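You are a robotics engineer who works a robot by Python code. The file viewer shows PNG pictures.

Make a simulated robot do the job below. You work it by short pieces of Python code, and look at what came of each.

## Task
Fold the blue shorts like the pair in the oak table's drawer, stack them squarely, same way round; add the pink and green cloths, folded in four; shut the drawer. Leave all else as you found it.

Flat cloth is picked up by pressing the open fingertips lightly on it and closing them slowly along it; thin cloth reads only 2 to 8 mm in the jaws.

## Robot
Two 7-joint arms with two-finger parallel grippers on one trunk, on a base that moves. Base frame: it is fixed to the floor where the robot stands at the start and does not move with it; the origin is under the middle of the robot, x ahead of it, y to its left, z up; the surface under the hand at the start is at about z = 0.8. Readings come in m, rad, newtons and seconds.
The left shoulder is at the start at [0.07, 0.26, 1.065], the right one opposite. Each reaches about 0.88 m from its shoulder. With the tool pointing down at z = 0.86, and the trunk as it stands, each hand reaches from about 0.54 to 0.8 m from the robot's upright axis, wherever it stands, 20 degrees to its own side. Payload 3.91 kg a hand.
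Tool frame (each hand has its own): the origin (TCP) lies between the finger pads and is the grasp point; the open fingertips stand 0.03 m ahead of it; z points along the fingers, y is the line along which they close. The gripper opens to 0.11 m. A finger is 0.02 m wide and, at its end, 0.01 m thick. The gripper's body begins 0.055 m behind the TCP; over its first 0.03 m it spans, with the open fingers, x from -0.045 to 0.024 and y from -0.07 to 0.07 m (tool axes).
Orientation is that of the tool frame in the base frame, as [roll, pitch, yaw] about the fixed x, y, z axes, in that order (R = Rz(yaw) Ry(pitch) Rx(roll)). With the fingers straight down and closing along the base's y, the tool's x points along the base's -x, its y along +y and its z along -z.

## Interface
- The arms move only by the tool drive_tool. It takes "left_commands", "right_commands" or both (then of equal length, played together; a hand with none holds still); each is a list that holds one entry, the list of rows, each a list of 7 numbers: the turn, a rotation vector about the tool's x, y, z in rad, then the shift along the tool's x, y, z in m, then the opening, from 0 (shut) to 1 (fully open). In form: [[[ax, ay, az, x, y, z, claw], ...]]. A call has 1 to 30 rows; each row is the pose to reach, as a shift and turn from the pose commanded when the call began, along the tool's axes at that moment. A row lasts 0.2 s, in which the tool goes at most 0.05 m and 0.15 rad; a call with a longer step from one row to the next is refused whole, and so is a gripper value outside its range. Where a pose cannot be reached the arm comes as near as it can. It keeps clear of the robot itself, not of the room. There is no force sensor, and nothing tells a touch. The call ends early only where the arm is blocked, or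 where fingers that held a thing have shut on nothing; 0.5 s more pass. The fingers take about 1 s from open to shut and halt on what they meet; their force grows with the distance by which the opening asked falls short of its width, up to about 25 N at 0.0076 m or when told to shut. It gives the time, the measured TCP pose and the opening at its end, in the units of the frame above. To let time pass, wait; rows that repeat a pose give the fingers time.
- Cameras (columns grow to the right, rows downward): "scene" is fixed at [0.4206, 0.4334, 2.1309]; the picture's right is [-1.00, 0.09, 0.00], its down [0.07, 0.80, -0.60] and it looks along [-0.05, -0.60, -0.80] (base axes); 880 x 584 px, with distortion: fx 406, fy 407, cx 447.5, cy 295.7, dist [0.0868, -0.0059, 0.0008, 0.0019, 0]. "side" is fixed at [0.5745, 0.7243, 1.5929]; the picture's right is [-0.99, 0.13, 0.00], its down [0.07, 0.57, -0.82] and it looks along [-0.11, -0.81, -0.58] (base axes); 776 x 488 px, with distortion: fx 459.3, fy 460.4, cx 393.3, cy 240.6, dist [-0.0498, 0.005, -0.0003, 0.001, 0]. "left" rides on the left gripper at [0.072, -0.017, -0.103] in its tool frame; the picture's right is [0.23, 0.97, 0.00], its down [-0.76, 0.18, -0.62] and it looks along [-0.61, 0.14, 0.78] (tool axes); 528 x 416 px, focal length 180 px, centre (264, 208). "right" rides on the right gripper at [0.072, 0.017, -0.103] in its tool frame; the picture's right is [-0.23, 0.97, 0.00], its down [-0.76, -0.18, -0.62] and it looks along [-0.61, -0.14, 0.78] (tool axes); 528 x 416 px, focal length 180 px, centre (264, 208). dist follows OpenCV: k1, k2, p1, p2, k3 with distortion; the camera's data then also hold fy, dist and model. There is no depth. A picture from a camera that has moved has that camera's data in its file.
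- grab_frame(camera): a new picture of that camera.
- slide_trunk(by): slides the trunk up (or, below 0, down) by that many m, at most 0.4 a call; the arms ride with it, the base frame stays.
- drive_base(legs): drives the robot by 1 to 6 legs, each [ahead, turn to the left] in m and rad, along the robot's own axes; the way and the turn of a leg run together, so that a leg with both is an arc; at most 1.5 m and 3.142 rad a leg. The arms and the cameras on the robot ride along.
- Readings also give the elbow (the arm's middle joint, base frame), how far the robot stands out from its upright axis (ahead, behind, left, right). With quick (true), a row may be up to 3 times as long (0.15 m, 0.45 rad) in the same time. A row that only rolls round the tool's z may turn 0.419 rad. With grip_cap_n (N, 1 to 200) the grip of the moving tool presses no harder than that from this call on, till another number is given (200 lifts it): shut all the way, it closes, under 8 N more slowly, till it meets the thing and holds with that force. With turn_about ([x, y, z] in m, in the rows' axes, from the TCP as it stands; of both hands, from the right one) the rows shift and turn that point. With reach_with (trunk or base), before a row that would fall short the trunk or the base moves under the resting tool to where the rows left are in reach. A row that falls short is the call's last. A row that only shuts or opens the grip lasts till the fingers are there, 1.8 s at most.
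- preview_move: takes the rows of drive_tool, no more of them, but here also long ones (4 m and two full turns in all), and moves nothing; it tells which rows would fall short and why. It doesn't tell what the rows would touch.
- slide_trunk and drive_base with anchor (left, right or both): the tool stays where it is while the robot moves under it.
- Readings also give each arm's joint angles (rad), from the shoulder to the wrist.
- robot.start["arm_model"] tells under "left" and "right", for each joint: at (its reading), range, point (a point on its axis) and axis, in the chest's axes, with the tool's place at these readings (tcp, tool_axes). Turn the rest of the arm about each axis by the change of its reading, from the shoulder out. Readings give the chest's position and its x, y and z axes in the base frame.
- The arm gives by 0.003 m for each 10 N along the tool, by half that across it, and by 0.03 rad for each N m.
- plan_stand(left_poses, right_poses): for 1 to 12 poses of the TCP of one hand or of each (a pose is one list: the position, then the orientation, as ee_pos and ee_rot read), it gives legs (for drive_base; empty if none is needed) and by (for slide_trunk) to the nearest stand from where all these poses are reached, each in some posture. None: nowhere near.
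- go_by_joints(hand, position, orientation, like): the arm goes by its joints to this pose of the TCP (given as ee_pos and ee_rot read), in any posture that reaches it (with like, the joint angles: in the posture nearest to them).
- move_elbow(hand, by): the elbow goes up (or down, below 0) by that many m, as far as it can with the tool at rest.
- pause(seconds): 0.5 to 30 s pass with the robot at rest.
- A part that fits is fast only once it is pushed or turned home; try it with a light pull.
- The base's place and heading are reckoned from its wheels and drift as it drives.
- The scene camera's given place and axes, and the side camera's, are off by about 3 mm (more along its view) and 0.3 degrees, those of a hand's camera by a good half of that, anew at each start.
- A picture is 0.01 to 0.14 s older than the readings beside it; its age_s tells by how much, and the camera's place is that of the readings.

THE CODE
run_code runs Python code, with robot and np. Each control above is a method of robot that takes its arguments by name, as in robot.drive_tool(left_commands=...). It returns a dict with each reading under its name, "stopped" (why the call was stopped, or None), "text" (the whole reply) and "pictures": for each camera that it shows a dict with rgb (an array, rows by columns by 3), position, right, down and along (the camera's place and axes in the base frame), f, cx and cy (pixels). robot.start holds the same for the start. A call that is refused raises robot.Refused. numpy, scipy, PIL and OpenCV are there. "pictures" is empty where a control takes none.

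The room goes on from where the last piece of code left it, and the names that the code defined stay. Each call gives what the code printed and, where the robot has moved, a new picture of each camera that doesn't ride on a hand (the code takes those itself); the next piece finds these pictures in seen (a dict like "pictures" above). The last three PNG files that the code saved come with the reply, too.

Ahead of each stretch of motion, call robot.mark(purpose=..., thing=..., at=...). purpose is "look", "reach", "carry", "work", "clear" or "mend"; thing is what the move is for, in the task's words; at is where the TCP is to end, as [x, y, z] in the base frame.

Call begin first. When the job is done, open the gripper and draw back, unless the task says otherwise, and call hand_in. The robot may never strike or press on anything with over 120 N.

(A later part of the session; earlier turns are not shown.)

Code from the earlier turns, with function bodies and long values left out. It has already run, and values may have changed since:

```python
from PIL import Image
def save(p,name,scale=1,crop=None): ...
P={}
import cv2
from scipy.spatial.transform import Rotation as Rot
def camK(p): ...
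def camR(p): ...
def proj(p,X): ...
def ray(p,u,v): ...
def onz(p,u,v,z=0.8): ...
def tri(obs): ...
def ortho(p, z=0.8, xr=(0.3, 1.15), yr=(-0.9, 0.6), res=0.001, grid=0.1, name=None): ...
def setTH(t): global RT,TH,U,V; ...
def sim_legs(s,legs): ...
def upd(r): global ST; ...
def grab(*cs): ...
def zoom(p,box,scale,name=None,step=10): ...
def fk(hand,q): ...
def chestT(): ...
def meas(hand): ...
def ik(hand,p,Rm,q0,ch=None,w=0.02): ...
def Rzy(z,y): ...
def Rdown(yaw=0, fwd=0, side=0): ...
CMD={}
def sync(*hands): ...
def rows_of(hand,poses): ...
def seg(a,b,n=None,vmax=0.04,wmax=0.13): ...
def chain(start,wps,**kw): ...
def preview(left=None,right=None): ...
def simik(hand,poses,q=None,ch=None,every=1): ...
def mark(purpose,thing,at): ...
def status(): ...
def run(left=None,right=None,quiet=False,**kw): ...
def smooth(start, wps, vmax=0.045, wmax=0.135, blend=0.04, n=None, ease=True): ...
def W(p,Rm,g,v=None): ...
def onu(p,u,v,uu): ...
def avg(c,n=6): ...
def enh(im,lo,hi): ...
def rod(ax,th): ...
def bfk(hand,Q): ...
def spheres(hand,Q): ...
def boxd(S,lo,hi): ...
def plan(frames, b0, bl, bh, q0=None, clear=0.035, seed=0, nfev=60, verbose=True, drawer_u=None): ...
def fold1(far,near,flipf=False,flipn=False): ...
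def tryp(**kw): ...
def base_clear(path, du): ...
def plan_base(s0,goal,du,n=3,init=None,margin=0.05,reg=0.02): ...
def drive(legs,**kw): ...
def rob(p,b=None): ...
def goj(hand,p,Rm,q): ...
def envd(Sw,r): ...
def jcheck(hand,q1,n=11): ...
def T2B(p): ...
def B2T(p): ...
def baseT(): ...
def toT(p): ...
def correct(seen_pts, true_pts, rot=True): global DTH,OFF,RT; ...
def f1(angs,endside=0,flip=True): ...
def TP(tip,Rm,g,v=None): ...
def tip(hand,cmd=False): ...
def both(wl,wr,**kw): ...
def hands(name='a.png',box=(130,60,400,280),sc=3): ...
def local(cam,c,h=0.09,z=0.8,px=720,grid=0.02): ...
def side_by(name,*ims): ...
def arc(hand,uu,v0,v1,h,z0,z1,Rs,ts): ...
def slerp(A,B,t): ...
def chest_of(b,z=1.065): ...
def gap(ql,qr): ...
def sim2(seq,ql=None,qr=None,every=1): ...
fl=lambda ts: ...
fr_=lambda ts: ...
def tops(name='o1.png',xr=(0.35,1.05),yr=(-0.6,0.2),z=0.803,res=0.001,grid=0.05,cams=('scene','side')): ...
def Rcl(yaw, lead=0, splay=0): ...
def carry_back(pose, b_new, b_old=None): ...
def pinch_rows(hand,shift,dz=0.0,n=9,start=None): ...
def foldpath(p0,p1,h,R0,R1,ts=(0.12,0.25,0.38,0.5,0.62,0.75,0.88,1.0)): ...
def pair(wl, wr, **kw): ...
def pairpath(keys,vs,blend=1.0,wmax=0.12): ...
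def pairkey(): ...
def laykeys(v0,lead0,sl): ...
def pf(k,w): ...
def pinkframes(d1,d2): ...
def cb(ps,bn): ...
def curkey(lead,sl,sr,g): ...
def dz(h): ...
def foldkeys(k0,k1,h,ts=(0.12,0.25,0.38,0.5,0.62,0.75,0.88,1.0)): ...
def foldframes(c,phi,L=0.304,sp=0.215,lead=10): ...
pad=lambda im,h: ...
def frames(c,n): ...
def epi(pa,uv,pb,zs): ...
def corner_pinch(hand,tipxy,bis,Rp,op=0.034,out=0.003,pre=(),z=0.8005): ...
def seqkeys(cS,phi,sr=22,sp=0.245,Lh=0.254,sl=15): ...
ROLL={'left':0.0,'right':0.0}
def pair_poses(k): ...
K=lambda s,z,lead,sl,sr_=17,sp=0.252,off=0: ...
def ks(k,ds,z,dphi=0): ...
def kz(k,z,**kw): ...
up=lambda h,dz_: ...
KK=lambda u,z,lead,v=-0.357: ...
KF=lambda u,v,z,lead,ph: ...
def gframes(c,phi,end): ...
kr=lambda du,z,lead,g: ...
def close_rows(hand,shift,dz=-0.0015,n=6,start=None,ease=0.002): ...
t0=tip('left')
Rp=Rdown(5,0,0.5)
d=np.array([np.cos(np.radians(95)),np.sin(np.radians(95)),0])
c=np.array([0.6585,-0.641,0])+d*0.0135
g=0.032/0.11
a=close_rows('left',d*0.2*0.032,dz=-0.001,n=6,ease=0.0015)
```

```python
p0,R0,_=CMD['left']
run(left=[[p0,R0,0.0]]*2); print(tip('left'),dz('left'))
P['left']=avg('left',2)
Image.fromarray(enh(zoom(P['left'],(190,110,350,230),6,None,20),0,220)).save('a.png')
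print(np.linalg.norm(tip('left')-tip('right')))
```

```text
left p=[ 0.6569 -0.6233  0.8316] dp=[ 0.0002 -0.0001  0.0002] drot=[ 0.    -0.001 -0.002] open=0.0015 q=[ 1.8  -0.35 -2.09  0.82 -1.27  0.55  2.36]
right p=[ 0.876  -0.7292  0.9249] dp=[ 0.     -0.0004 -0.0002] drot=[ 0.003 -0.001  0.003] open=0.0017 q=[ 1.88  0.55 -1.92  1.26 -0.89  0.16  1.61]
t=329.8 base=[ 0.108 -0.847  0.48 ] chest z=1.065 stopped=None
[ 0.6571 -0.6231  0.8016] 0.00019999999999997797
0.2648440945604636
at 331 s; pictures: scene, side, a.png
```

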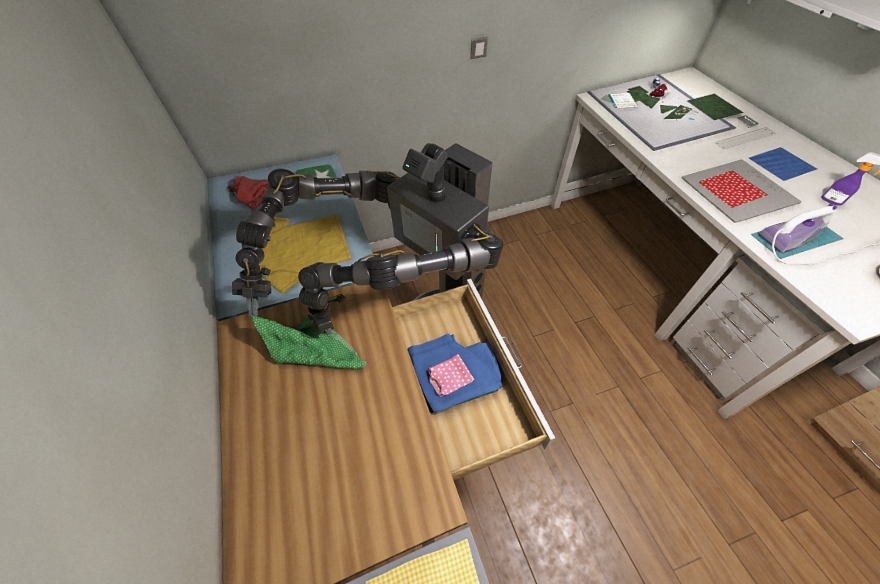

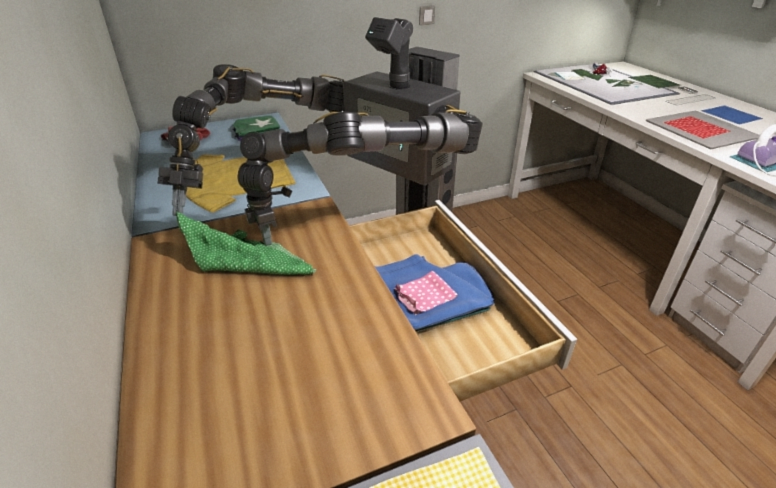

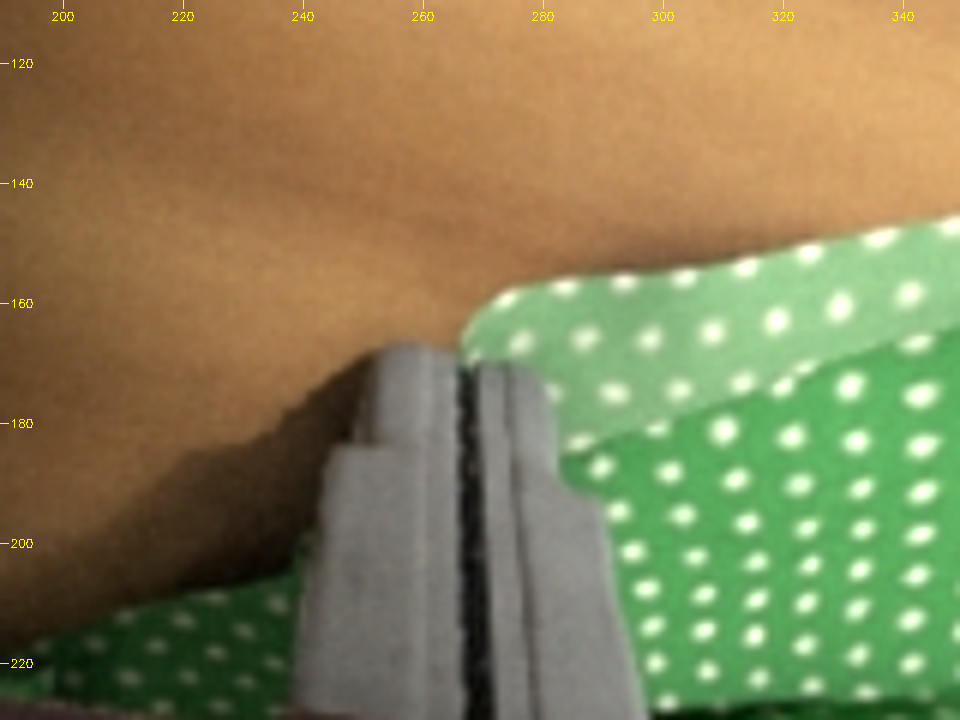

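```python
ROLL['left']=0.0; ROLL['right']=0.0
phi=-48
kh=[0.665,-0.49,1.13,phi,30,32,30,0.31,0]
pl,pr=pair_poses(kh)
wl=[TP([0.645,-0.615,0.88],Rdown(0,8,4),0),TP([0.59,-0.50,1.03],Rdown(-25,22,18),0),pl]
wr=[TP([0.875,-0.71,0.94],Rdown(82,32,-13),0),TP([0.83,-0.66,1.05],Rdown(108,31,-22),0),pr]
L,Rr=both(wl,wr,vmax=0.03,blend=0.04)
print(len(L),np.round([np.linalg.norm((l[0]+0.03*l[1][:,2])-(r[0]+0.03*r[1][:,2])) for l,r in zip(L,Rr)],3))
mark('work','green cloth',L[-1][0])
if tryp(left=L,right=Rr):
    run(left=L,right=Rr)
    for c in ('left','right','side','scene'): P[c]=avg(c,2)
    Image.fromarray(np.hstack([P['left']['rgb'],P['right']['rgb']])).save('a.png')
    Image.fromarray(np.hstack([zoom(P['side'],(170,110,350,290),5,None,20),zoom(P['scene'],(240,260,390,410),6,None,20)])).save('b.png')
```

```text
18 [0.265 0.262 0.259 0.257 0.259 0.262 0.266 0.271 0.275 0.28  0.283 0.285
 0.287 0.29  0.294 0.302 0.309 0.31 ]
18 every row is in reach
STOPPED stopped in row 14 (left hand): the held thing left the tool; the commanded pose is now the measured one
time: 334.4
left_ee_pos: [0.6557, -0.2625, 1.097]
left_ee_rot: [2.752, 0.468, 2.808]
left_opening: 0.0
left_joint angles: [2.342, 0.44, -1.869, 1.787, -1.136, 0.173, 2.007]
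left_elbow: [0.292, -0.247, 1.306]
right_ee_pos: [0.9325, -0.3961, 1.1152]
right_ee_rot: [-2.684, 0.543, -0.782]
right_opening: 0.0017
right_joint angles: [2.176, 0.414, -1.906, 1.201, -0.922, 0.522, 1.159]
right_elbow: [0.85, -0.792, 1.26]
left joints allow a turn about the tool's z of: [5.236, -1.047]
right joints allow a turn about the tool's z of: [2.094, -4.538]
trunk travel left (down, up): [-0.575, 0.365]
robot x, y,
left p=[ 0.5628 -0.4516  1.097 ] dp=[ 0.0219 -0.077  -0.0601] drot=[-0.029  0.145  0.175] open=0.0000 q=[ 2.34  0.44 -1.87  1.79 -1.14  0.17  2.01]
right p=[ 0.7954 -0.6525  1.1152] dp=[ 0.0292 -0.0276 -0.042 ] drot=[-0.018  0.057 -0.173] open=0.0017 q=[ 2.18  0.41 -1.91  1.2  -0.92  0.52  1.16]
t=334.4 base=[ 0.108 -0.847  0.48 ] chest z=1.065 stopped=stopped in row 14 (left hand): the held thing left the tool; the commanded pose is now the measured one
at 337 s; pictures: scene, side, a.png, b.png
```

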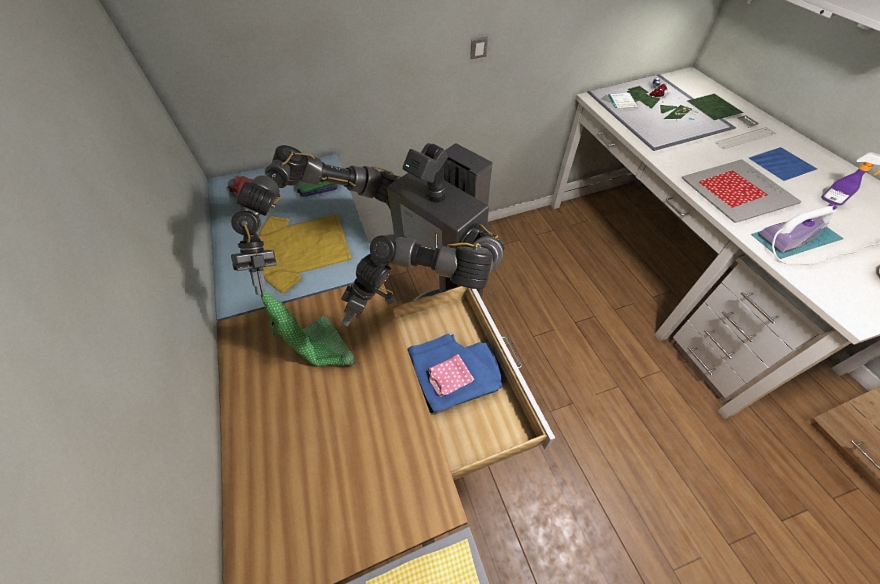

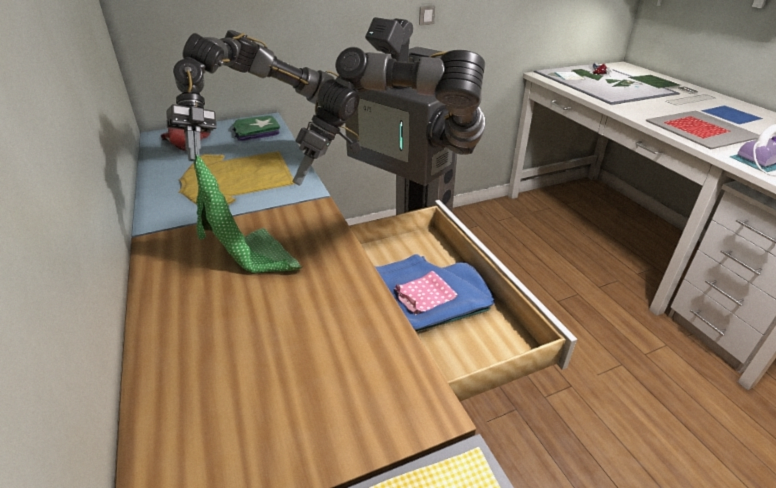

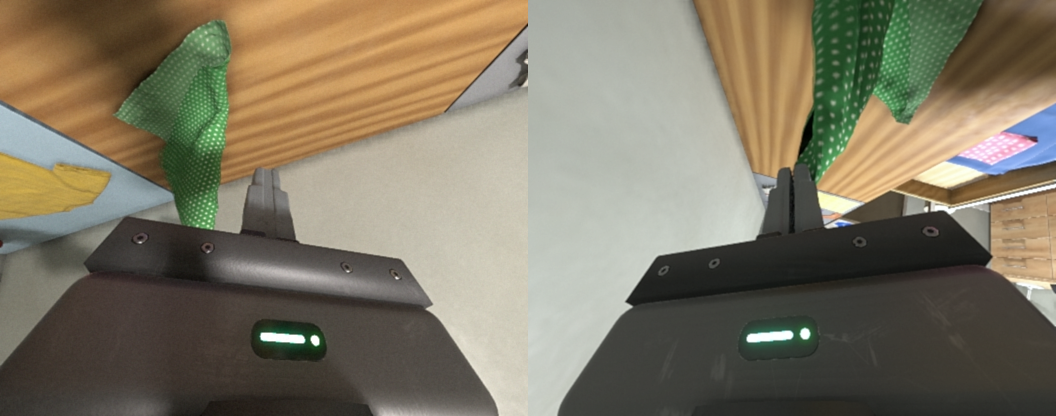

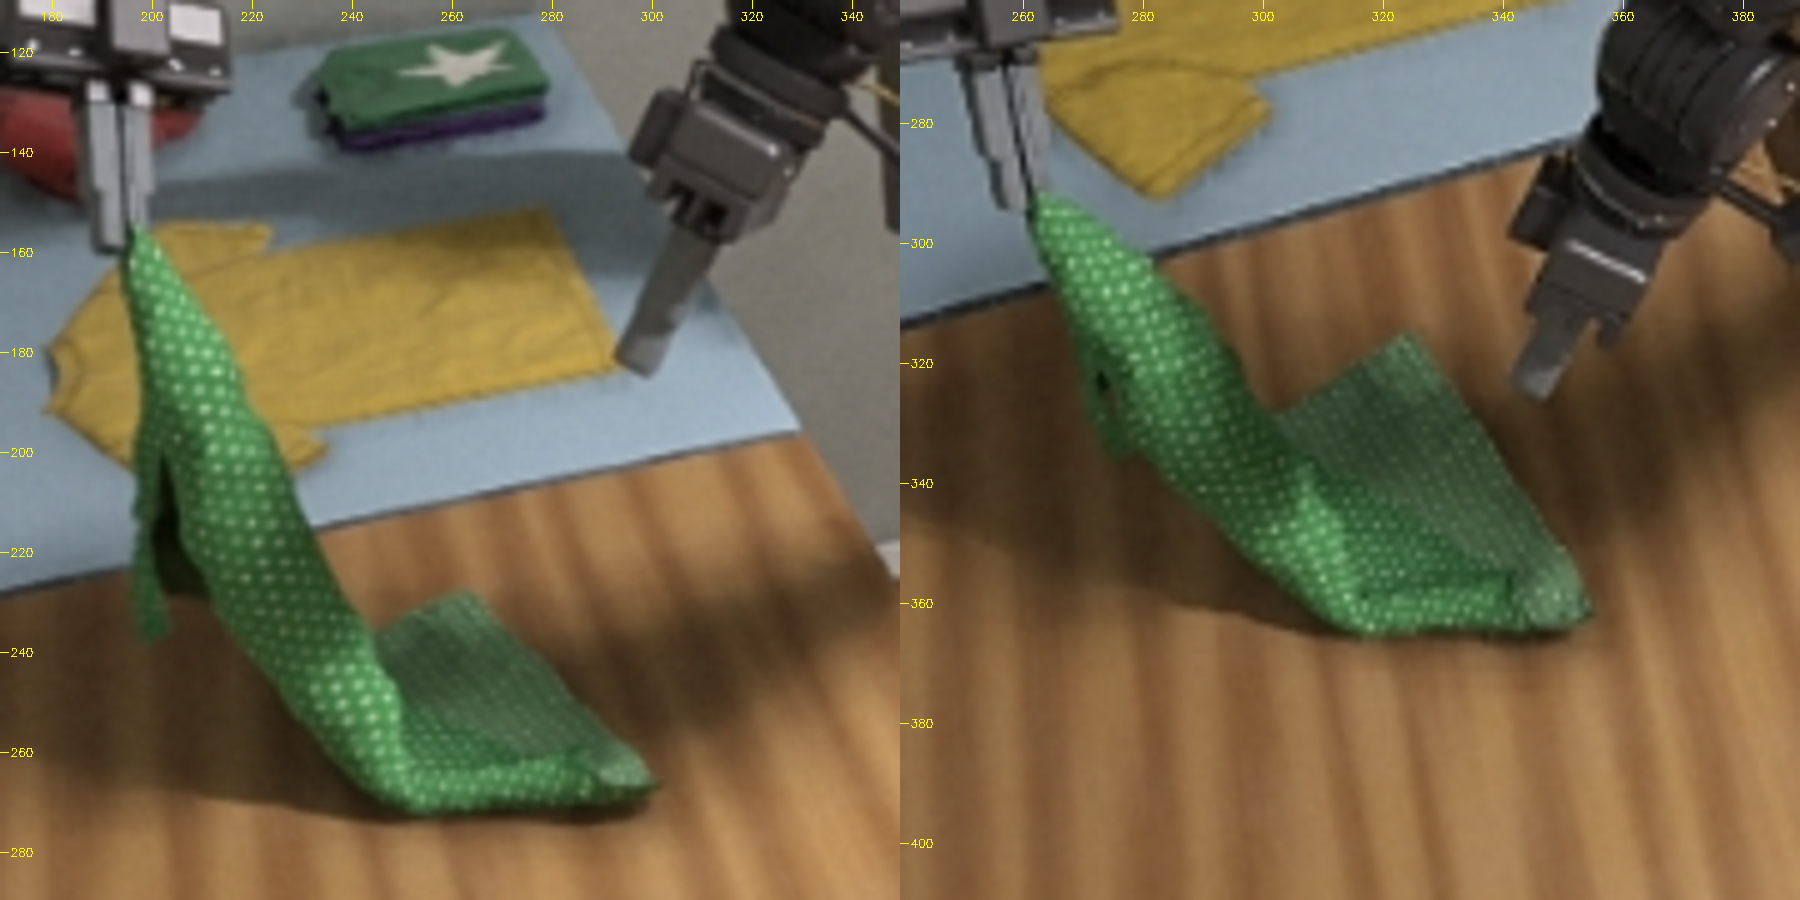

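```python
status()
import inspect
```

```text
left p=[ 0.5628 -0.4516  1.097 ] dp=[0. 0. 0.] drot=[0. 0. 0.] open=0.0000 q=[ 2.34  0.44 -1.87  1.79 -1.14  0.17  2.01]
right p=[ 0.7954 -0.6525  1.1152] dp=[0. 0. 0.] drot=[0. 0. 0.] open=0.0017 q=[ 2.18  0.41 -1.91  1.2  -0.92  0.52  1.16]
t=334.4 base=[ 0.108 -0.847  0.48 ] chest z=1.065 stopped=stopped in row 14 (left hand): the held thing left the tool; the commanded pose is now the measured one
at 337 s; pictures: none, as the robot has not moved
```

```python
for c in ['scene','side','left','right']: avg(c,4)
side_by('a.png', zoom(P['scene'],(240,240,420,400),5,None,20), zoom(P['side'],(150,140,330,300),5,None,20))
Image.fromarray(np.hstack([np.array(Image.fromarray(P['left']['rgb']).resize((950,748),Image.BICUBIC)),np.array(Image.fromarray(P['right']['rgb']).resize((950,748),Image.BICUBIC))])).save('b.png')
side_by('c.png',*[ortho(toT(P[c]),z=0.803,xr=(0.45,0.95),yr=(-0.9,-0.35),res=0.0006,grid=0.05) for c in ('scene','side')])
```

```text
at 337 s; pictures: a.png, b.png, c.png
```

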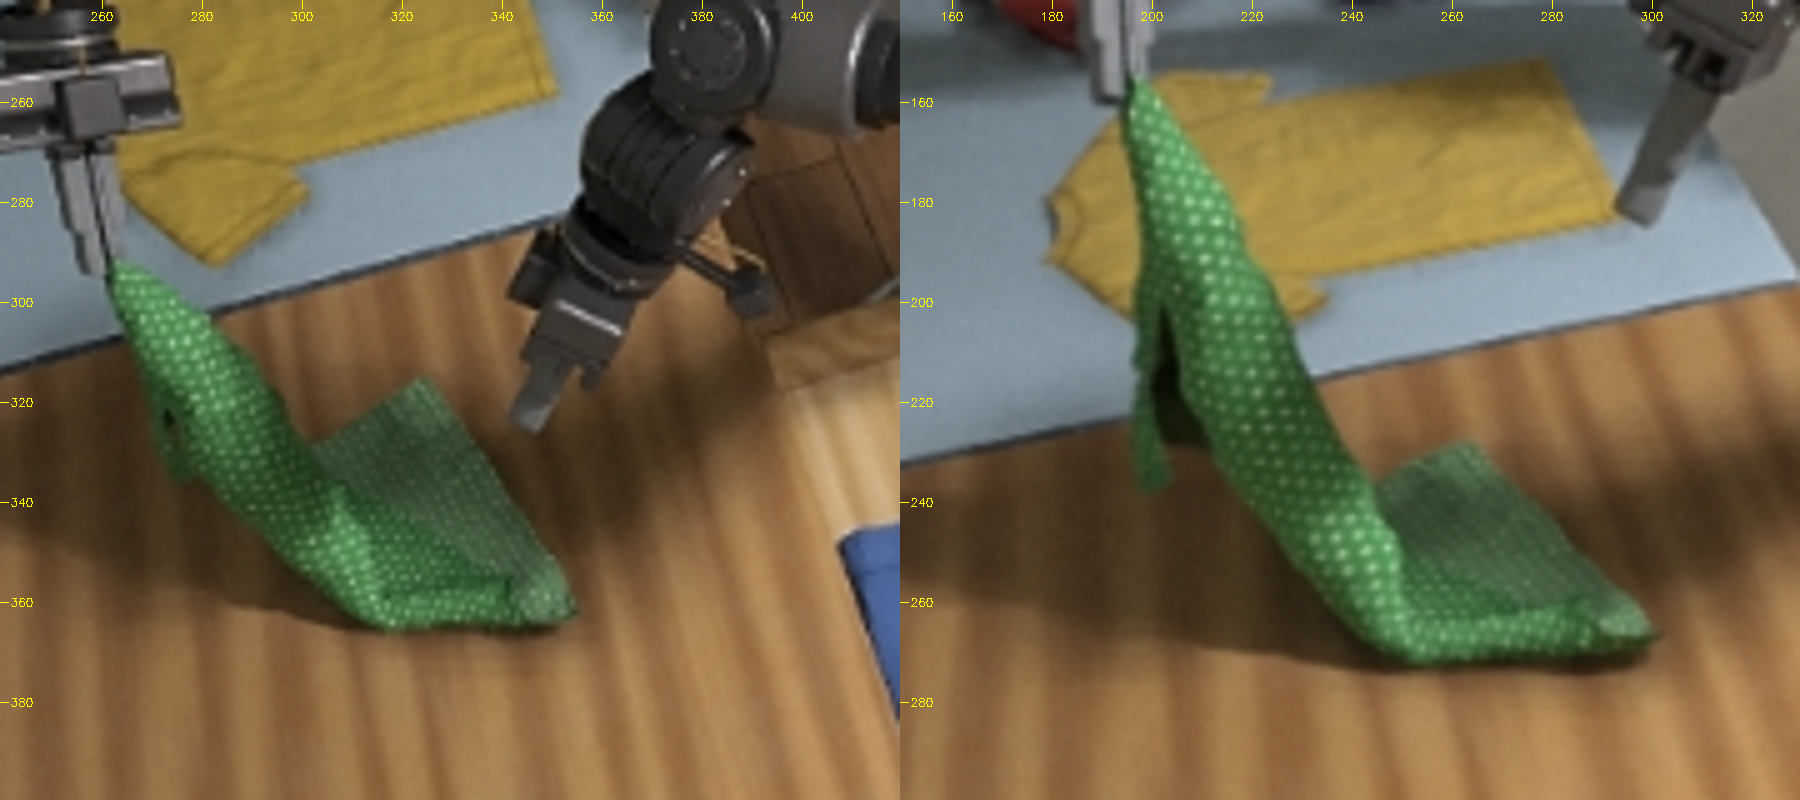

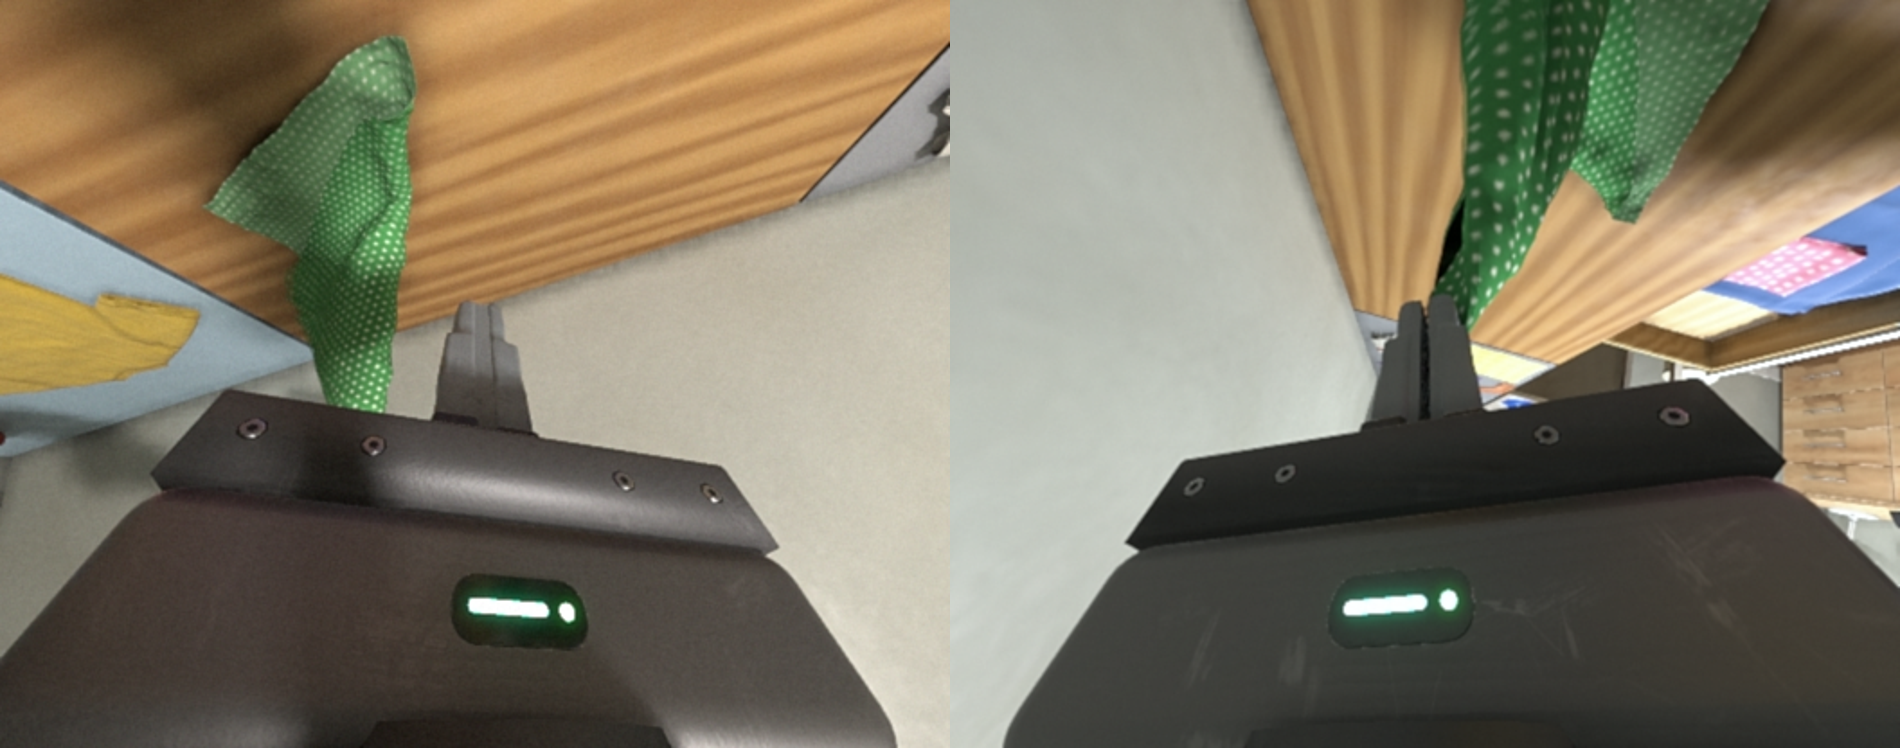

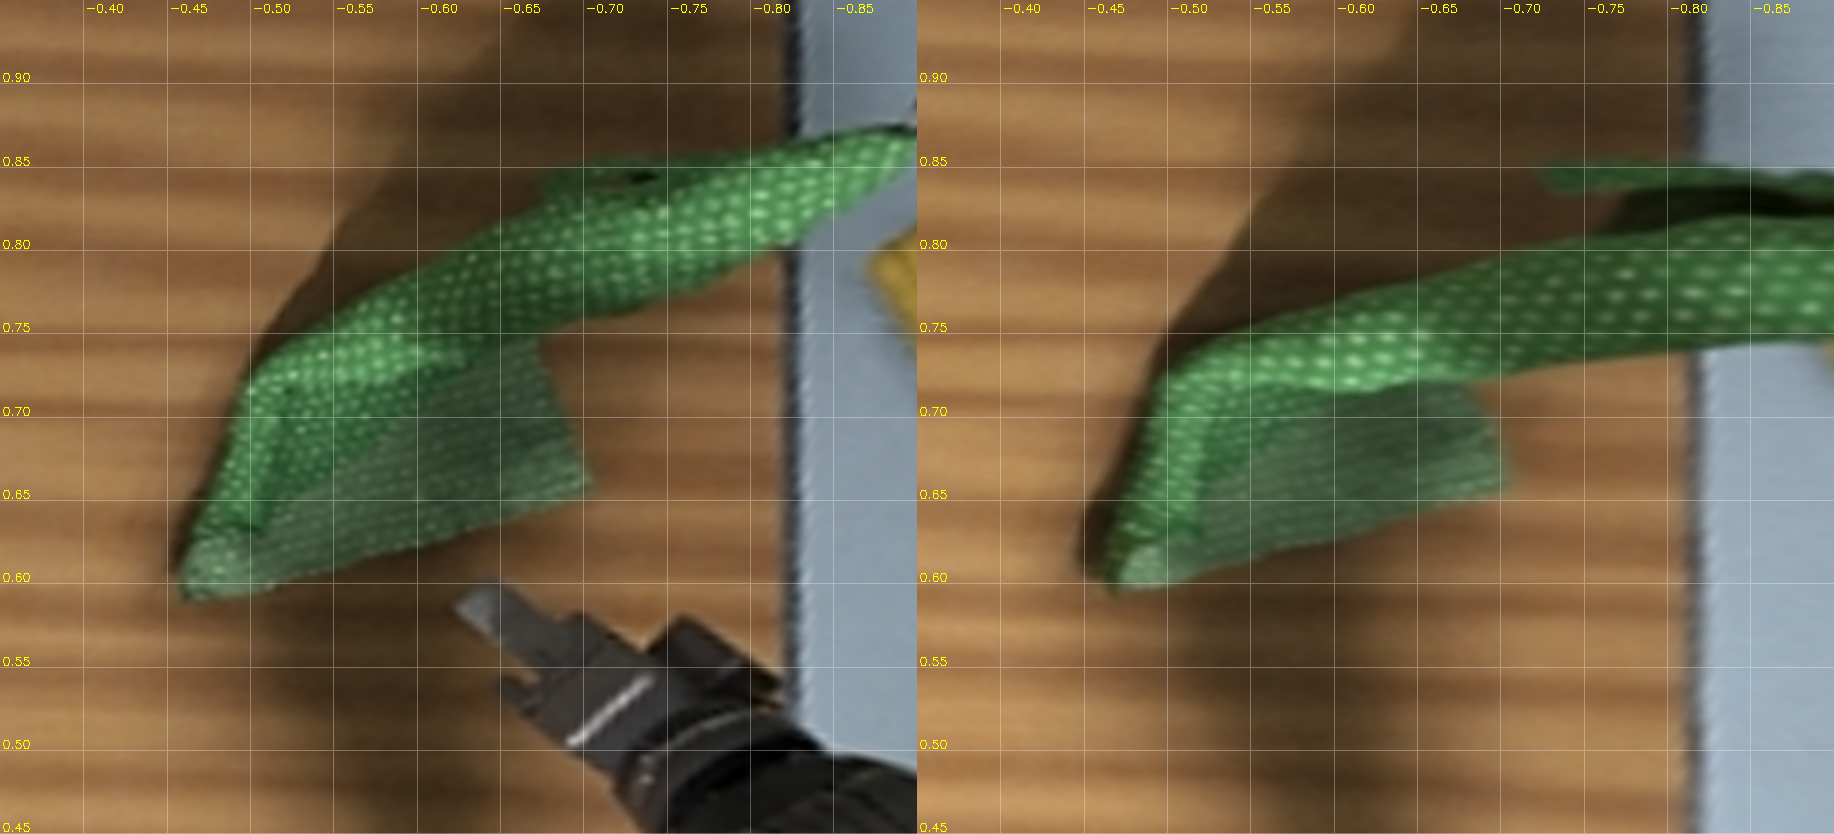

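```python
for c in ['scene','side','left','right']: P[c]=avg(c,4)
side_by('a.png',*[local(c,(0.68,-0.67),0.08,0.803,620,0.02) for c in ('scene','side','left')])
def gmask(p,dil=1):
    r=p['rgb'].astype(float); m=(r[...,1]>r[...,0]*1.12+2)&(r[...,1]>r[...,2]*1.08+2)
    m=cv2.morphologyEx(m.astype(np.uint8),cv2.MORPH_CLOSE,np.ones((3,3),np.uint8))
    return cv2.dilate(m,np.ones((2*dil+1,2*dil+1),np.uint8)) if dil else m
xs=np.arange(0.5,0.95,0.005); ys=np.arange(-0.8,-0.4,0.005); zs=np.arange(0.805,1.1,0.01)
G=np.stack(np.meshgrid(xs,ys,zs,indexing='ij'),-1).reshape(-1,3); ok=np.ones(len(G),bool)
for c in ['scene','side','left']:
    p=toT(P[c]); m=gmask(P[c]); 
    if c=='left': m[222:,:]=1
    uv=np.round(proj(p,G)).astype(int); ins=(uv[:,0]>=0)&(uv[:,0]<m.shape[1])&(uv[:,1]>=0)&(uv[:,1]<m.shape[0])
    v=np.ones(len(G),bool); v[ins]=m[uv[ins,1],uv[ins,0]]>0; ok&=v
Hh=G[ok]
for z in zs[::2]:
    s=Hh[abs(Hh[:,2]-z)<0.002]
    if len(s): print('%.3f'%z,len(s),s[:,:2].min(0).round(3),s[:,:2].max(0).round(3))
print(tri([(toT(P['scene']),275,336),(toT(P['side']),200,237)]))
print(tri([(toT(P['scene']),324,315),(toT(P['side']),263,228),(toT(P['left']),113.5,115)]))
print(CMD['left'],CMD['right'])
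```

```text
0.805 1266 [ 0.595 -0.75 ] [ 0.85 -0.46]
0.825 1191 [ 0.6   -0.745] [ 0.85 -0.45]
0.845 1072 [ 0.61 -0.74] [ 0.845 -0.45 ]
0.865 920 [ 0.625 -0.725] [ 0.845 -0.47 ]
0.885 751 [ 0.64  -0.715] [ 0.84  -0.475]
0.905 586 [ 0.65 -0.71] [ 0.835 -0.48 ]
0.925 445 [ 0.67 -0.71] [ 0.83 -0.5 ]
0.945 390 [ 0.74 -0.7 ] [ 0.825 -0.545]
0.965 329 [ 0.74  -0.695] [ 0.82 -0.55]
0.985 282 [ 0.745 -0.74 ] [ 0.815 -0.555]
1.005 277 [ 0.75  -0.725] [ 0.81 -0.56]
1.025 215 [ 0.755 -0.71 ] [ 0.81 -0.57]
1.045 265 [ 0.755 -0.695] [ 0.81 -0.52]
1.065 287 [ 0.755 -0.675] [ 0.805 -0.47 ]
1.085 228 [ 0.75 -0.66] [ 0.8  -0.43]
(array([ 0.8342, -0.6335,  0.8609]), [array([-1.3,  0. ]), array([1.6, 0.2])])
(array([ 0.6588, -0.7012,  0.8062]), [array([-0.3,  0.3]), array([-0. , -0.5]), array([-0.7, -0.9])])
[array([ 0.5628, -0.4516,  1.097 ]), array([[-0.7385,  0.3776,  0.5586],
       [ 0.5011,  0.8617,  0.08  ],
       [-0.4511,  0.339 , -0.8256]]), 0] [array([ 0.7954, -0.6525,  1.1152]), array([[ 0.43  , -0.8904,  0.1492],
       [-0.7403, -0.2532,  0.6227],
       [-0.5167, -0.3782, -0.7681]]), 0]
at 337 s; pictures: a.png
```

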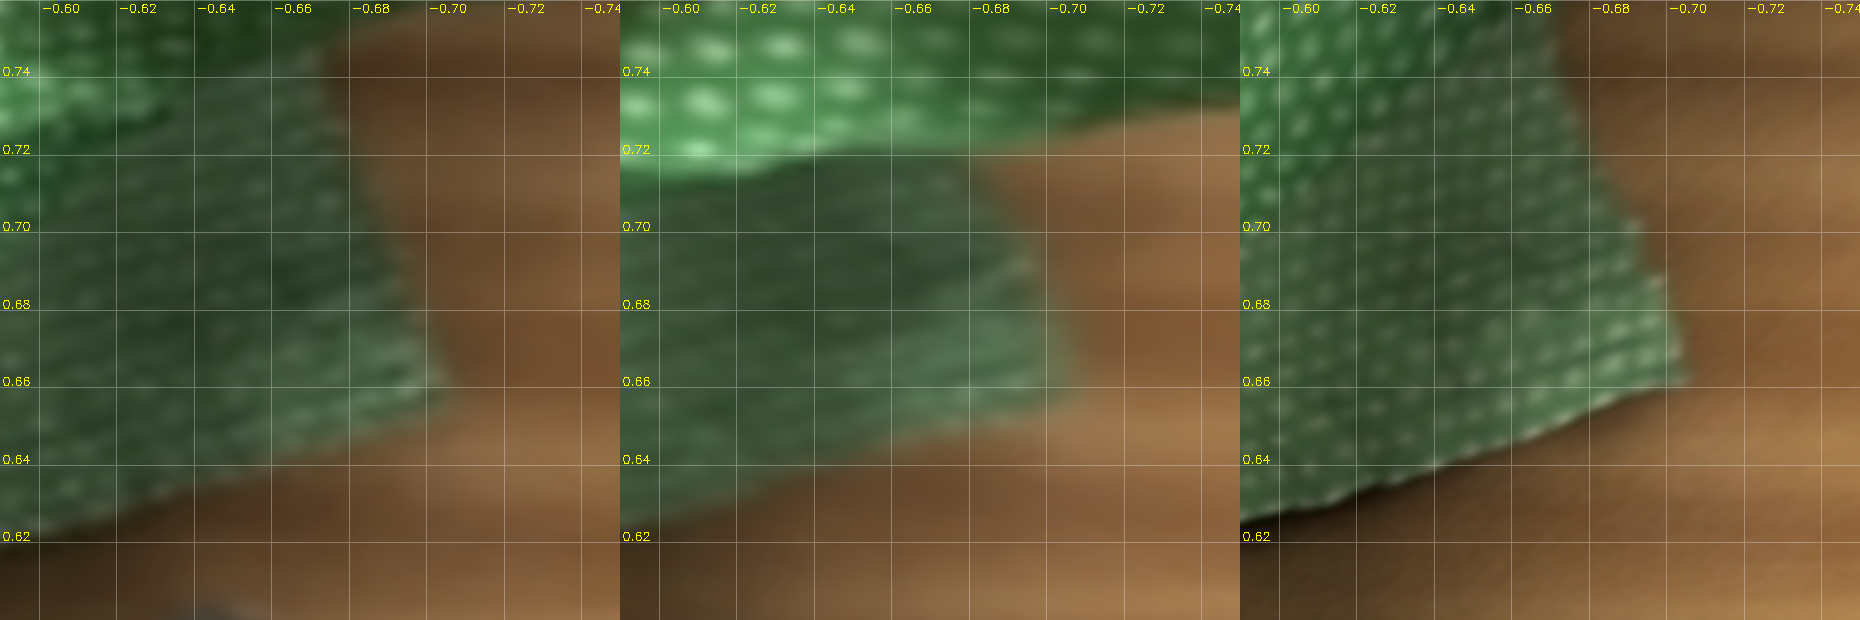

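```python
Rp=Rdown(-29,7,0); tipxy=np.array([0.659,-0.704]); op=0.044
d=np.array([np.cos(np.radians(61)),np.sin(np.radians(61)),0]); c=np.r_[tipxy,0]+d*(op/2-0.003)
a=smooth(CMD['left'],[TP([0.625,-0.63,0.97],slerp(CMD['left'][1],Rp,0.8),op/0.11*0.8),TP([c[0]-0.004,c[1]+0.002,0.88],Rp,op/0.11,0.035),TP([c[0],c[1],0.838],Rp,op/0.11,0.025)],blend=0.04)
tryp(left=a+[TP([c[0],c[1],0.80],Rp,op/0.11)])
```

```text
13 every row is in reach
at 337 s; pictures: scene, side
```

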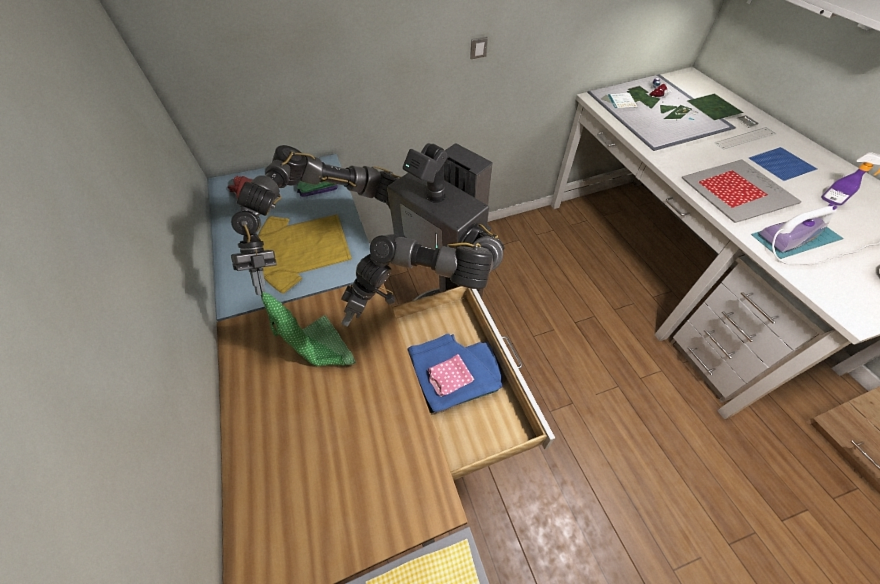

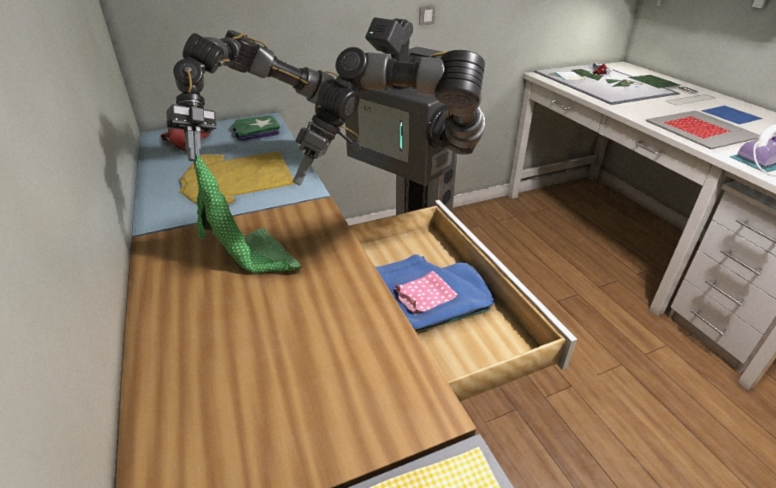

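```python
mark('mend','green cloth',[c[0],c[1],0.83])
run(left=a)
for cc in ['left','scene','side']: P[cc]=avg(cc,3)
side_by('a.png',local('left',(0.67,-0.685),0.06,0.803,800,0.01),pad(zoom(P['left'],(130,20,400,280),3,None,20),800))
```

```text
left p=[ 0.6648 -0.6848  0.868 ] dp=[-0.0003  0.0008  0.0002] drot=[ 0.    -0.     0.003] open=0.0435 q=[ 1.92 -0.36 -2.05  0.98 -1.1   0.55  2.02]
right p=[ 0.7946 -0.6516  1.1155] dp=[-0.0008  0.0008  0.0003] drot=[0. 0. 0.] open=0.0017 q=[ 2.18  0.41 -1.91  1.2  -0.92  0.52  1.16]
t=340.1 base=[ 0.108 -0.847  0.48 ] chest z=1.064 stopped=None
at 340 s; pictures: scene, side, a.png
```

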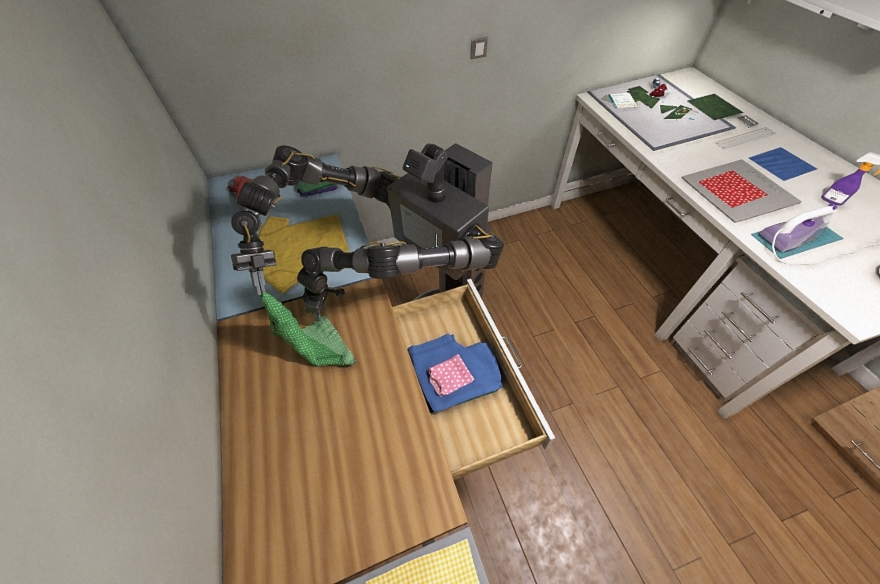

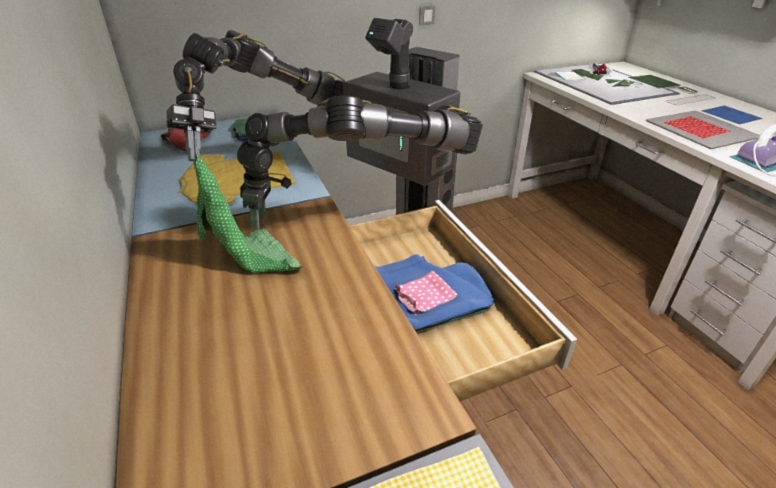

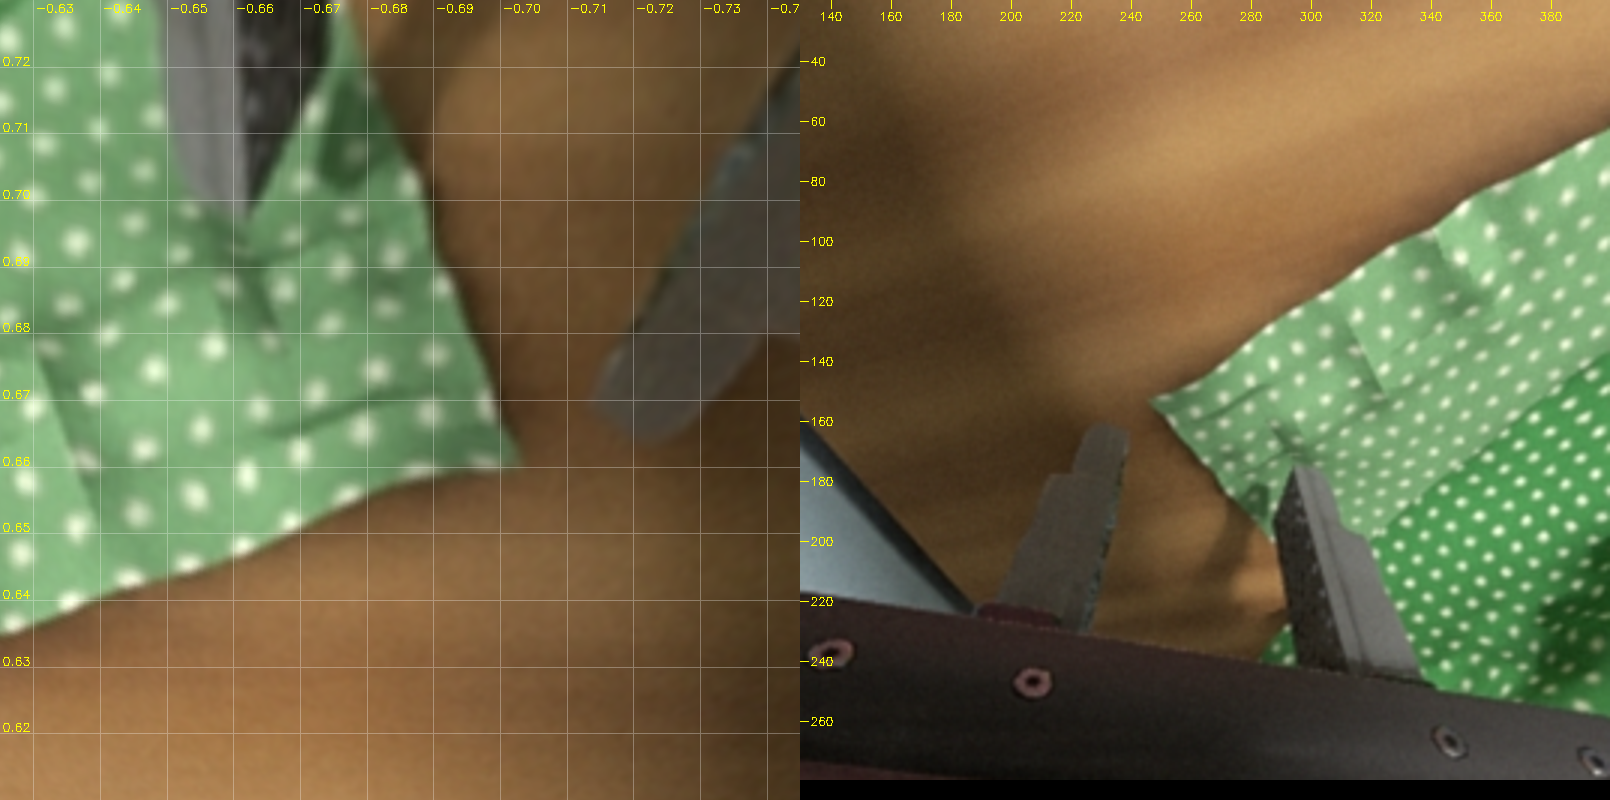

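```python
tipxy=np.array([0.6595,-0.7028]); c=np.r_[tipxy,0]+d*(op/2-0.003); ez=0.0095*abs(Rp[2,0]); g=op/0.11
a=smooth(CMD['left'],[TP([c[0],c[1],0.8005+ez+0.012],Rp,g,0.02),TP([c[0],c[1],0.8005+ez],Rp,g,0.008)],blend=0.02)
cr=close_rows('left',d*op*0.28,dz=-0.0018,n=6,start=a[-1])
run(left=a+cr)
print(dz('left'))
P['left']=avg('left',3); grab('side')
side_by('a.png',zoom(P['left'],(170,60,370,260),4,None,20),zoom(P['side'],(200,170,300,270),8,None,20))
```

```text
left p=[ 0.6714 -0.6731  0.8322] dp=[-0.0001  0.0005  0.0006] drot=[-0.    -0.004  0.003] open=0.0017 q=[ 1.84 -0.35 -2.08  0.95 -1.07  0.5   1.99]
right p=[ 0.7947 -0.6519  1.1154] dp=[-0.0007  0.0006  0.0002] drot=[0. 0. 0.] open=0.0017 q=[ 2.18  0.41 -1.91  1.2  -0.92  0.52  1.16]
t=342.9 base=[ 0.108 -0.847  0.48 ] chest z=1.064 stopped=None
0.0005658566884114702
at 343 s; pictures: scene, side, a.png
```

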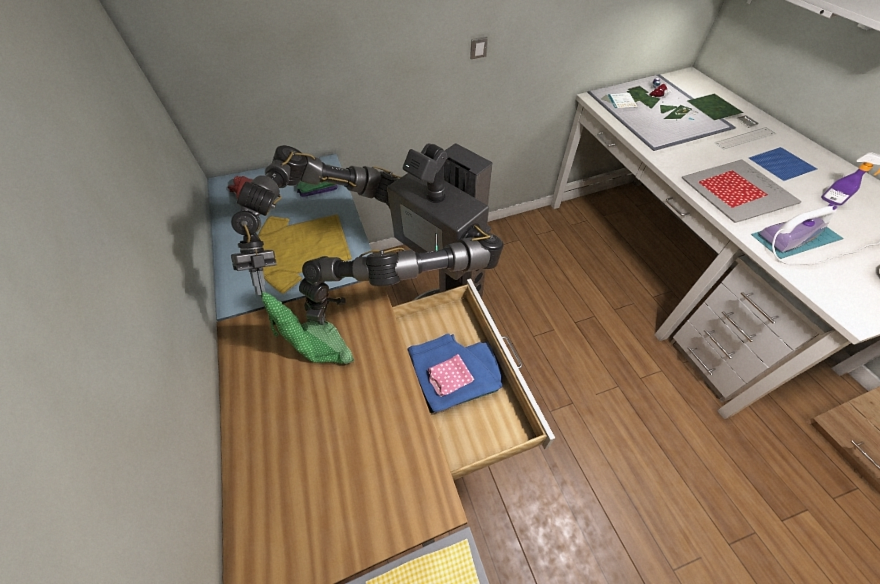

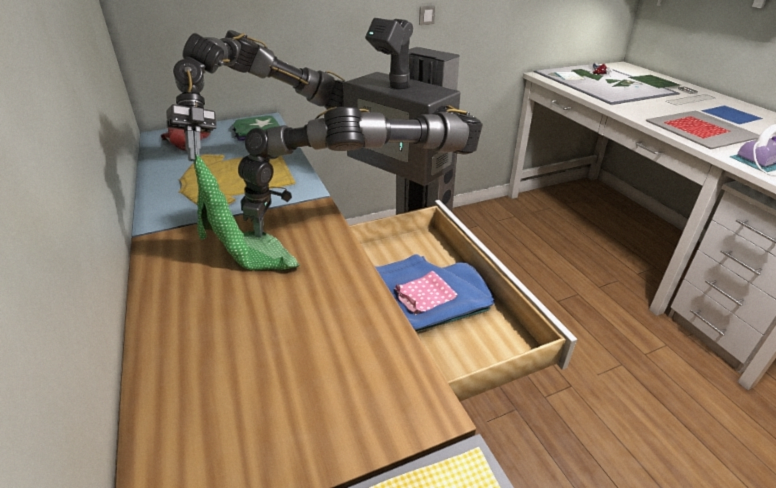

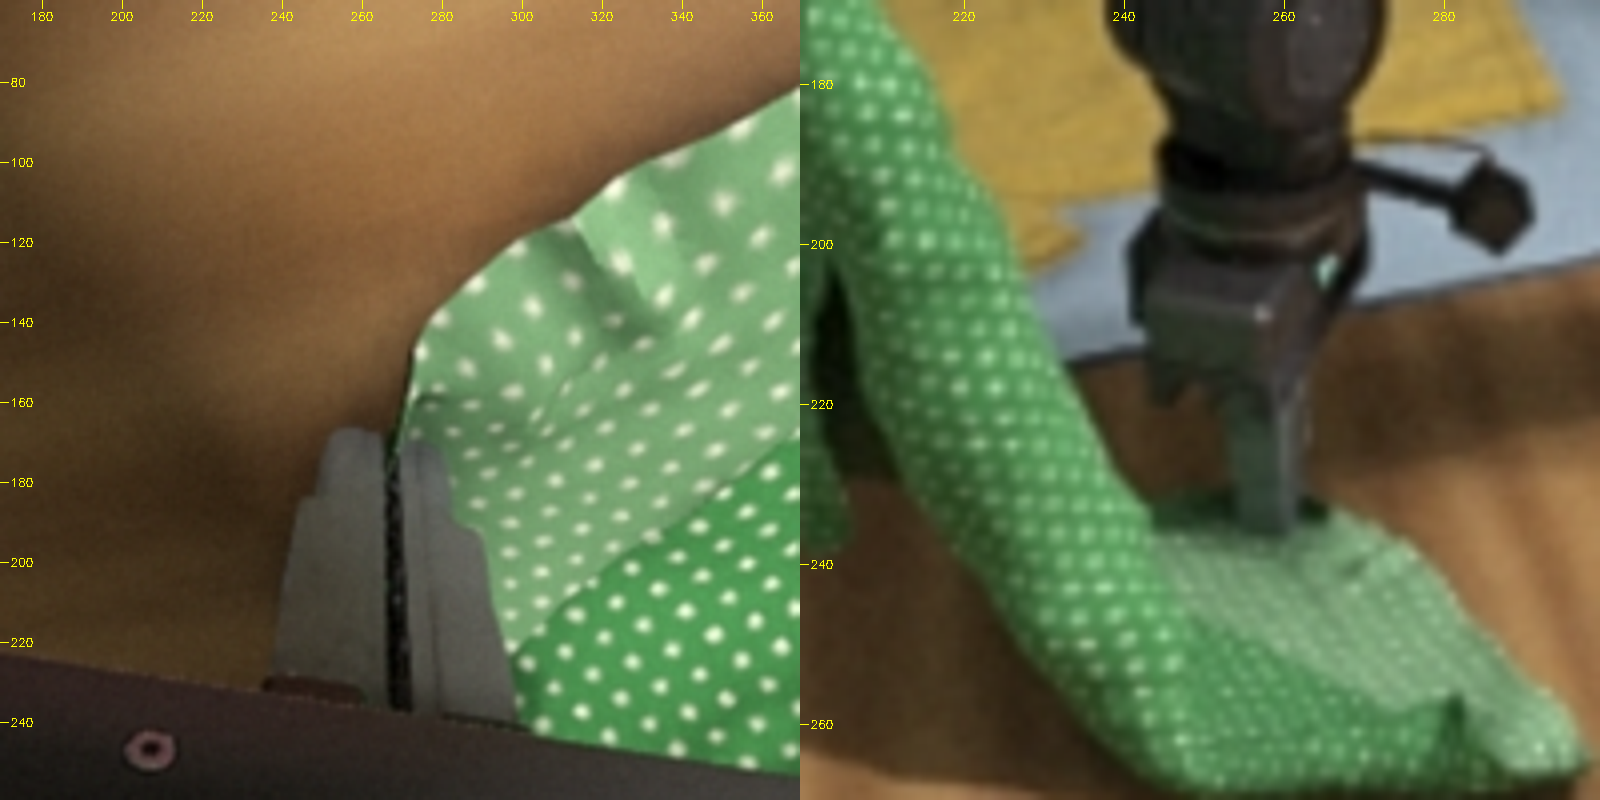

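```python
rz=lambda t:Rot.from_euler('z',t,degrees=True).as_matrix()
R0=CMD['right'][1]; t0=tip('right'); print(t0,tip('left'))
R1=slerp(R0,Rdown(135,25,-20),0.5)
print(R0[:,2],R1[:,2])
wr=[TP(t0+[0.003,0,0.04],slerp(R0,R1,0.5)@rz(88),0),TP(t0+[0.005,0,0.08],R1@rz(172),0)]
wl=[TP([0.668,-0.672,0.842],Rdown(-22,24,0),0),TP([0.665,-0.665,0.885],Rdown(-15,32,0),0)]
a,b_=both(wl,wr,blend=0.04)
tryp(left=a,right=b_)
```

```text
[ 0.7992 -0.6332  1.0924] [ 0.6747 -0.6749  0.8024]
[ 0.1492  0.6227 -0.7681] [ 0.0513  0.5815 -0.8119]
24 right hand would fall short: row 21, 22, 23, 24 (row 21: joint 3, 7 at its end (1 is at the shoulder); short by 0.005 m and 0.14 rad; another posture of the arm reaches the last pose; with reach_with the robot looks for a place from which the rows are in reach)
at 343 s; pictures: scene, side
```

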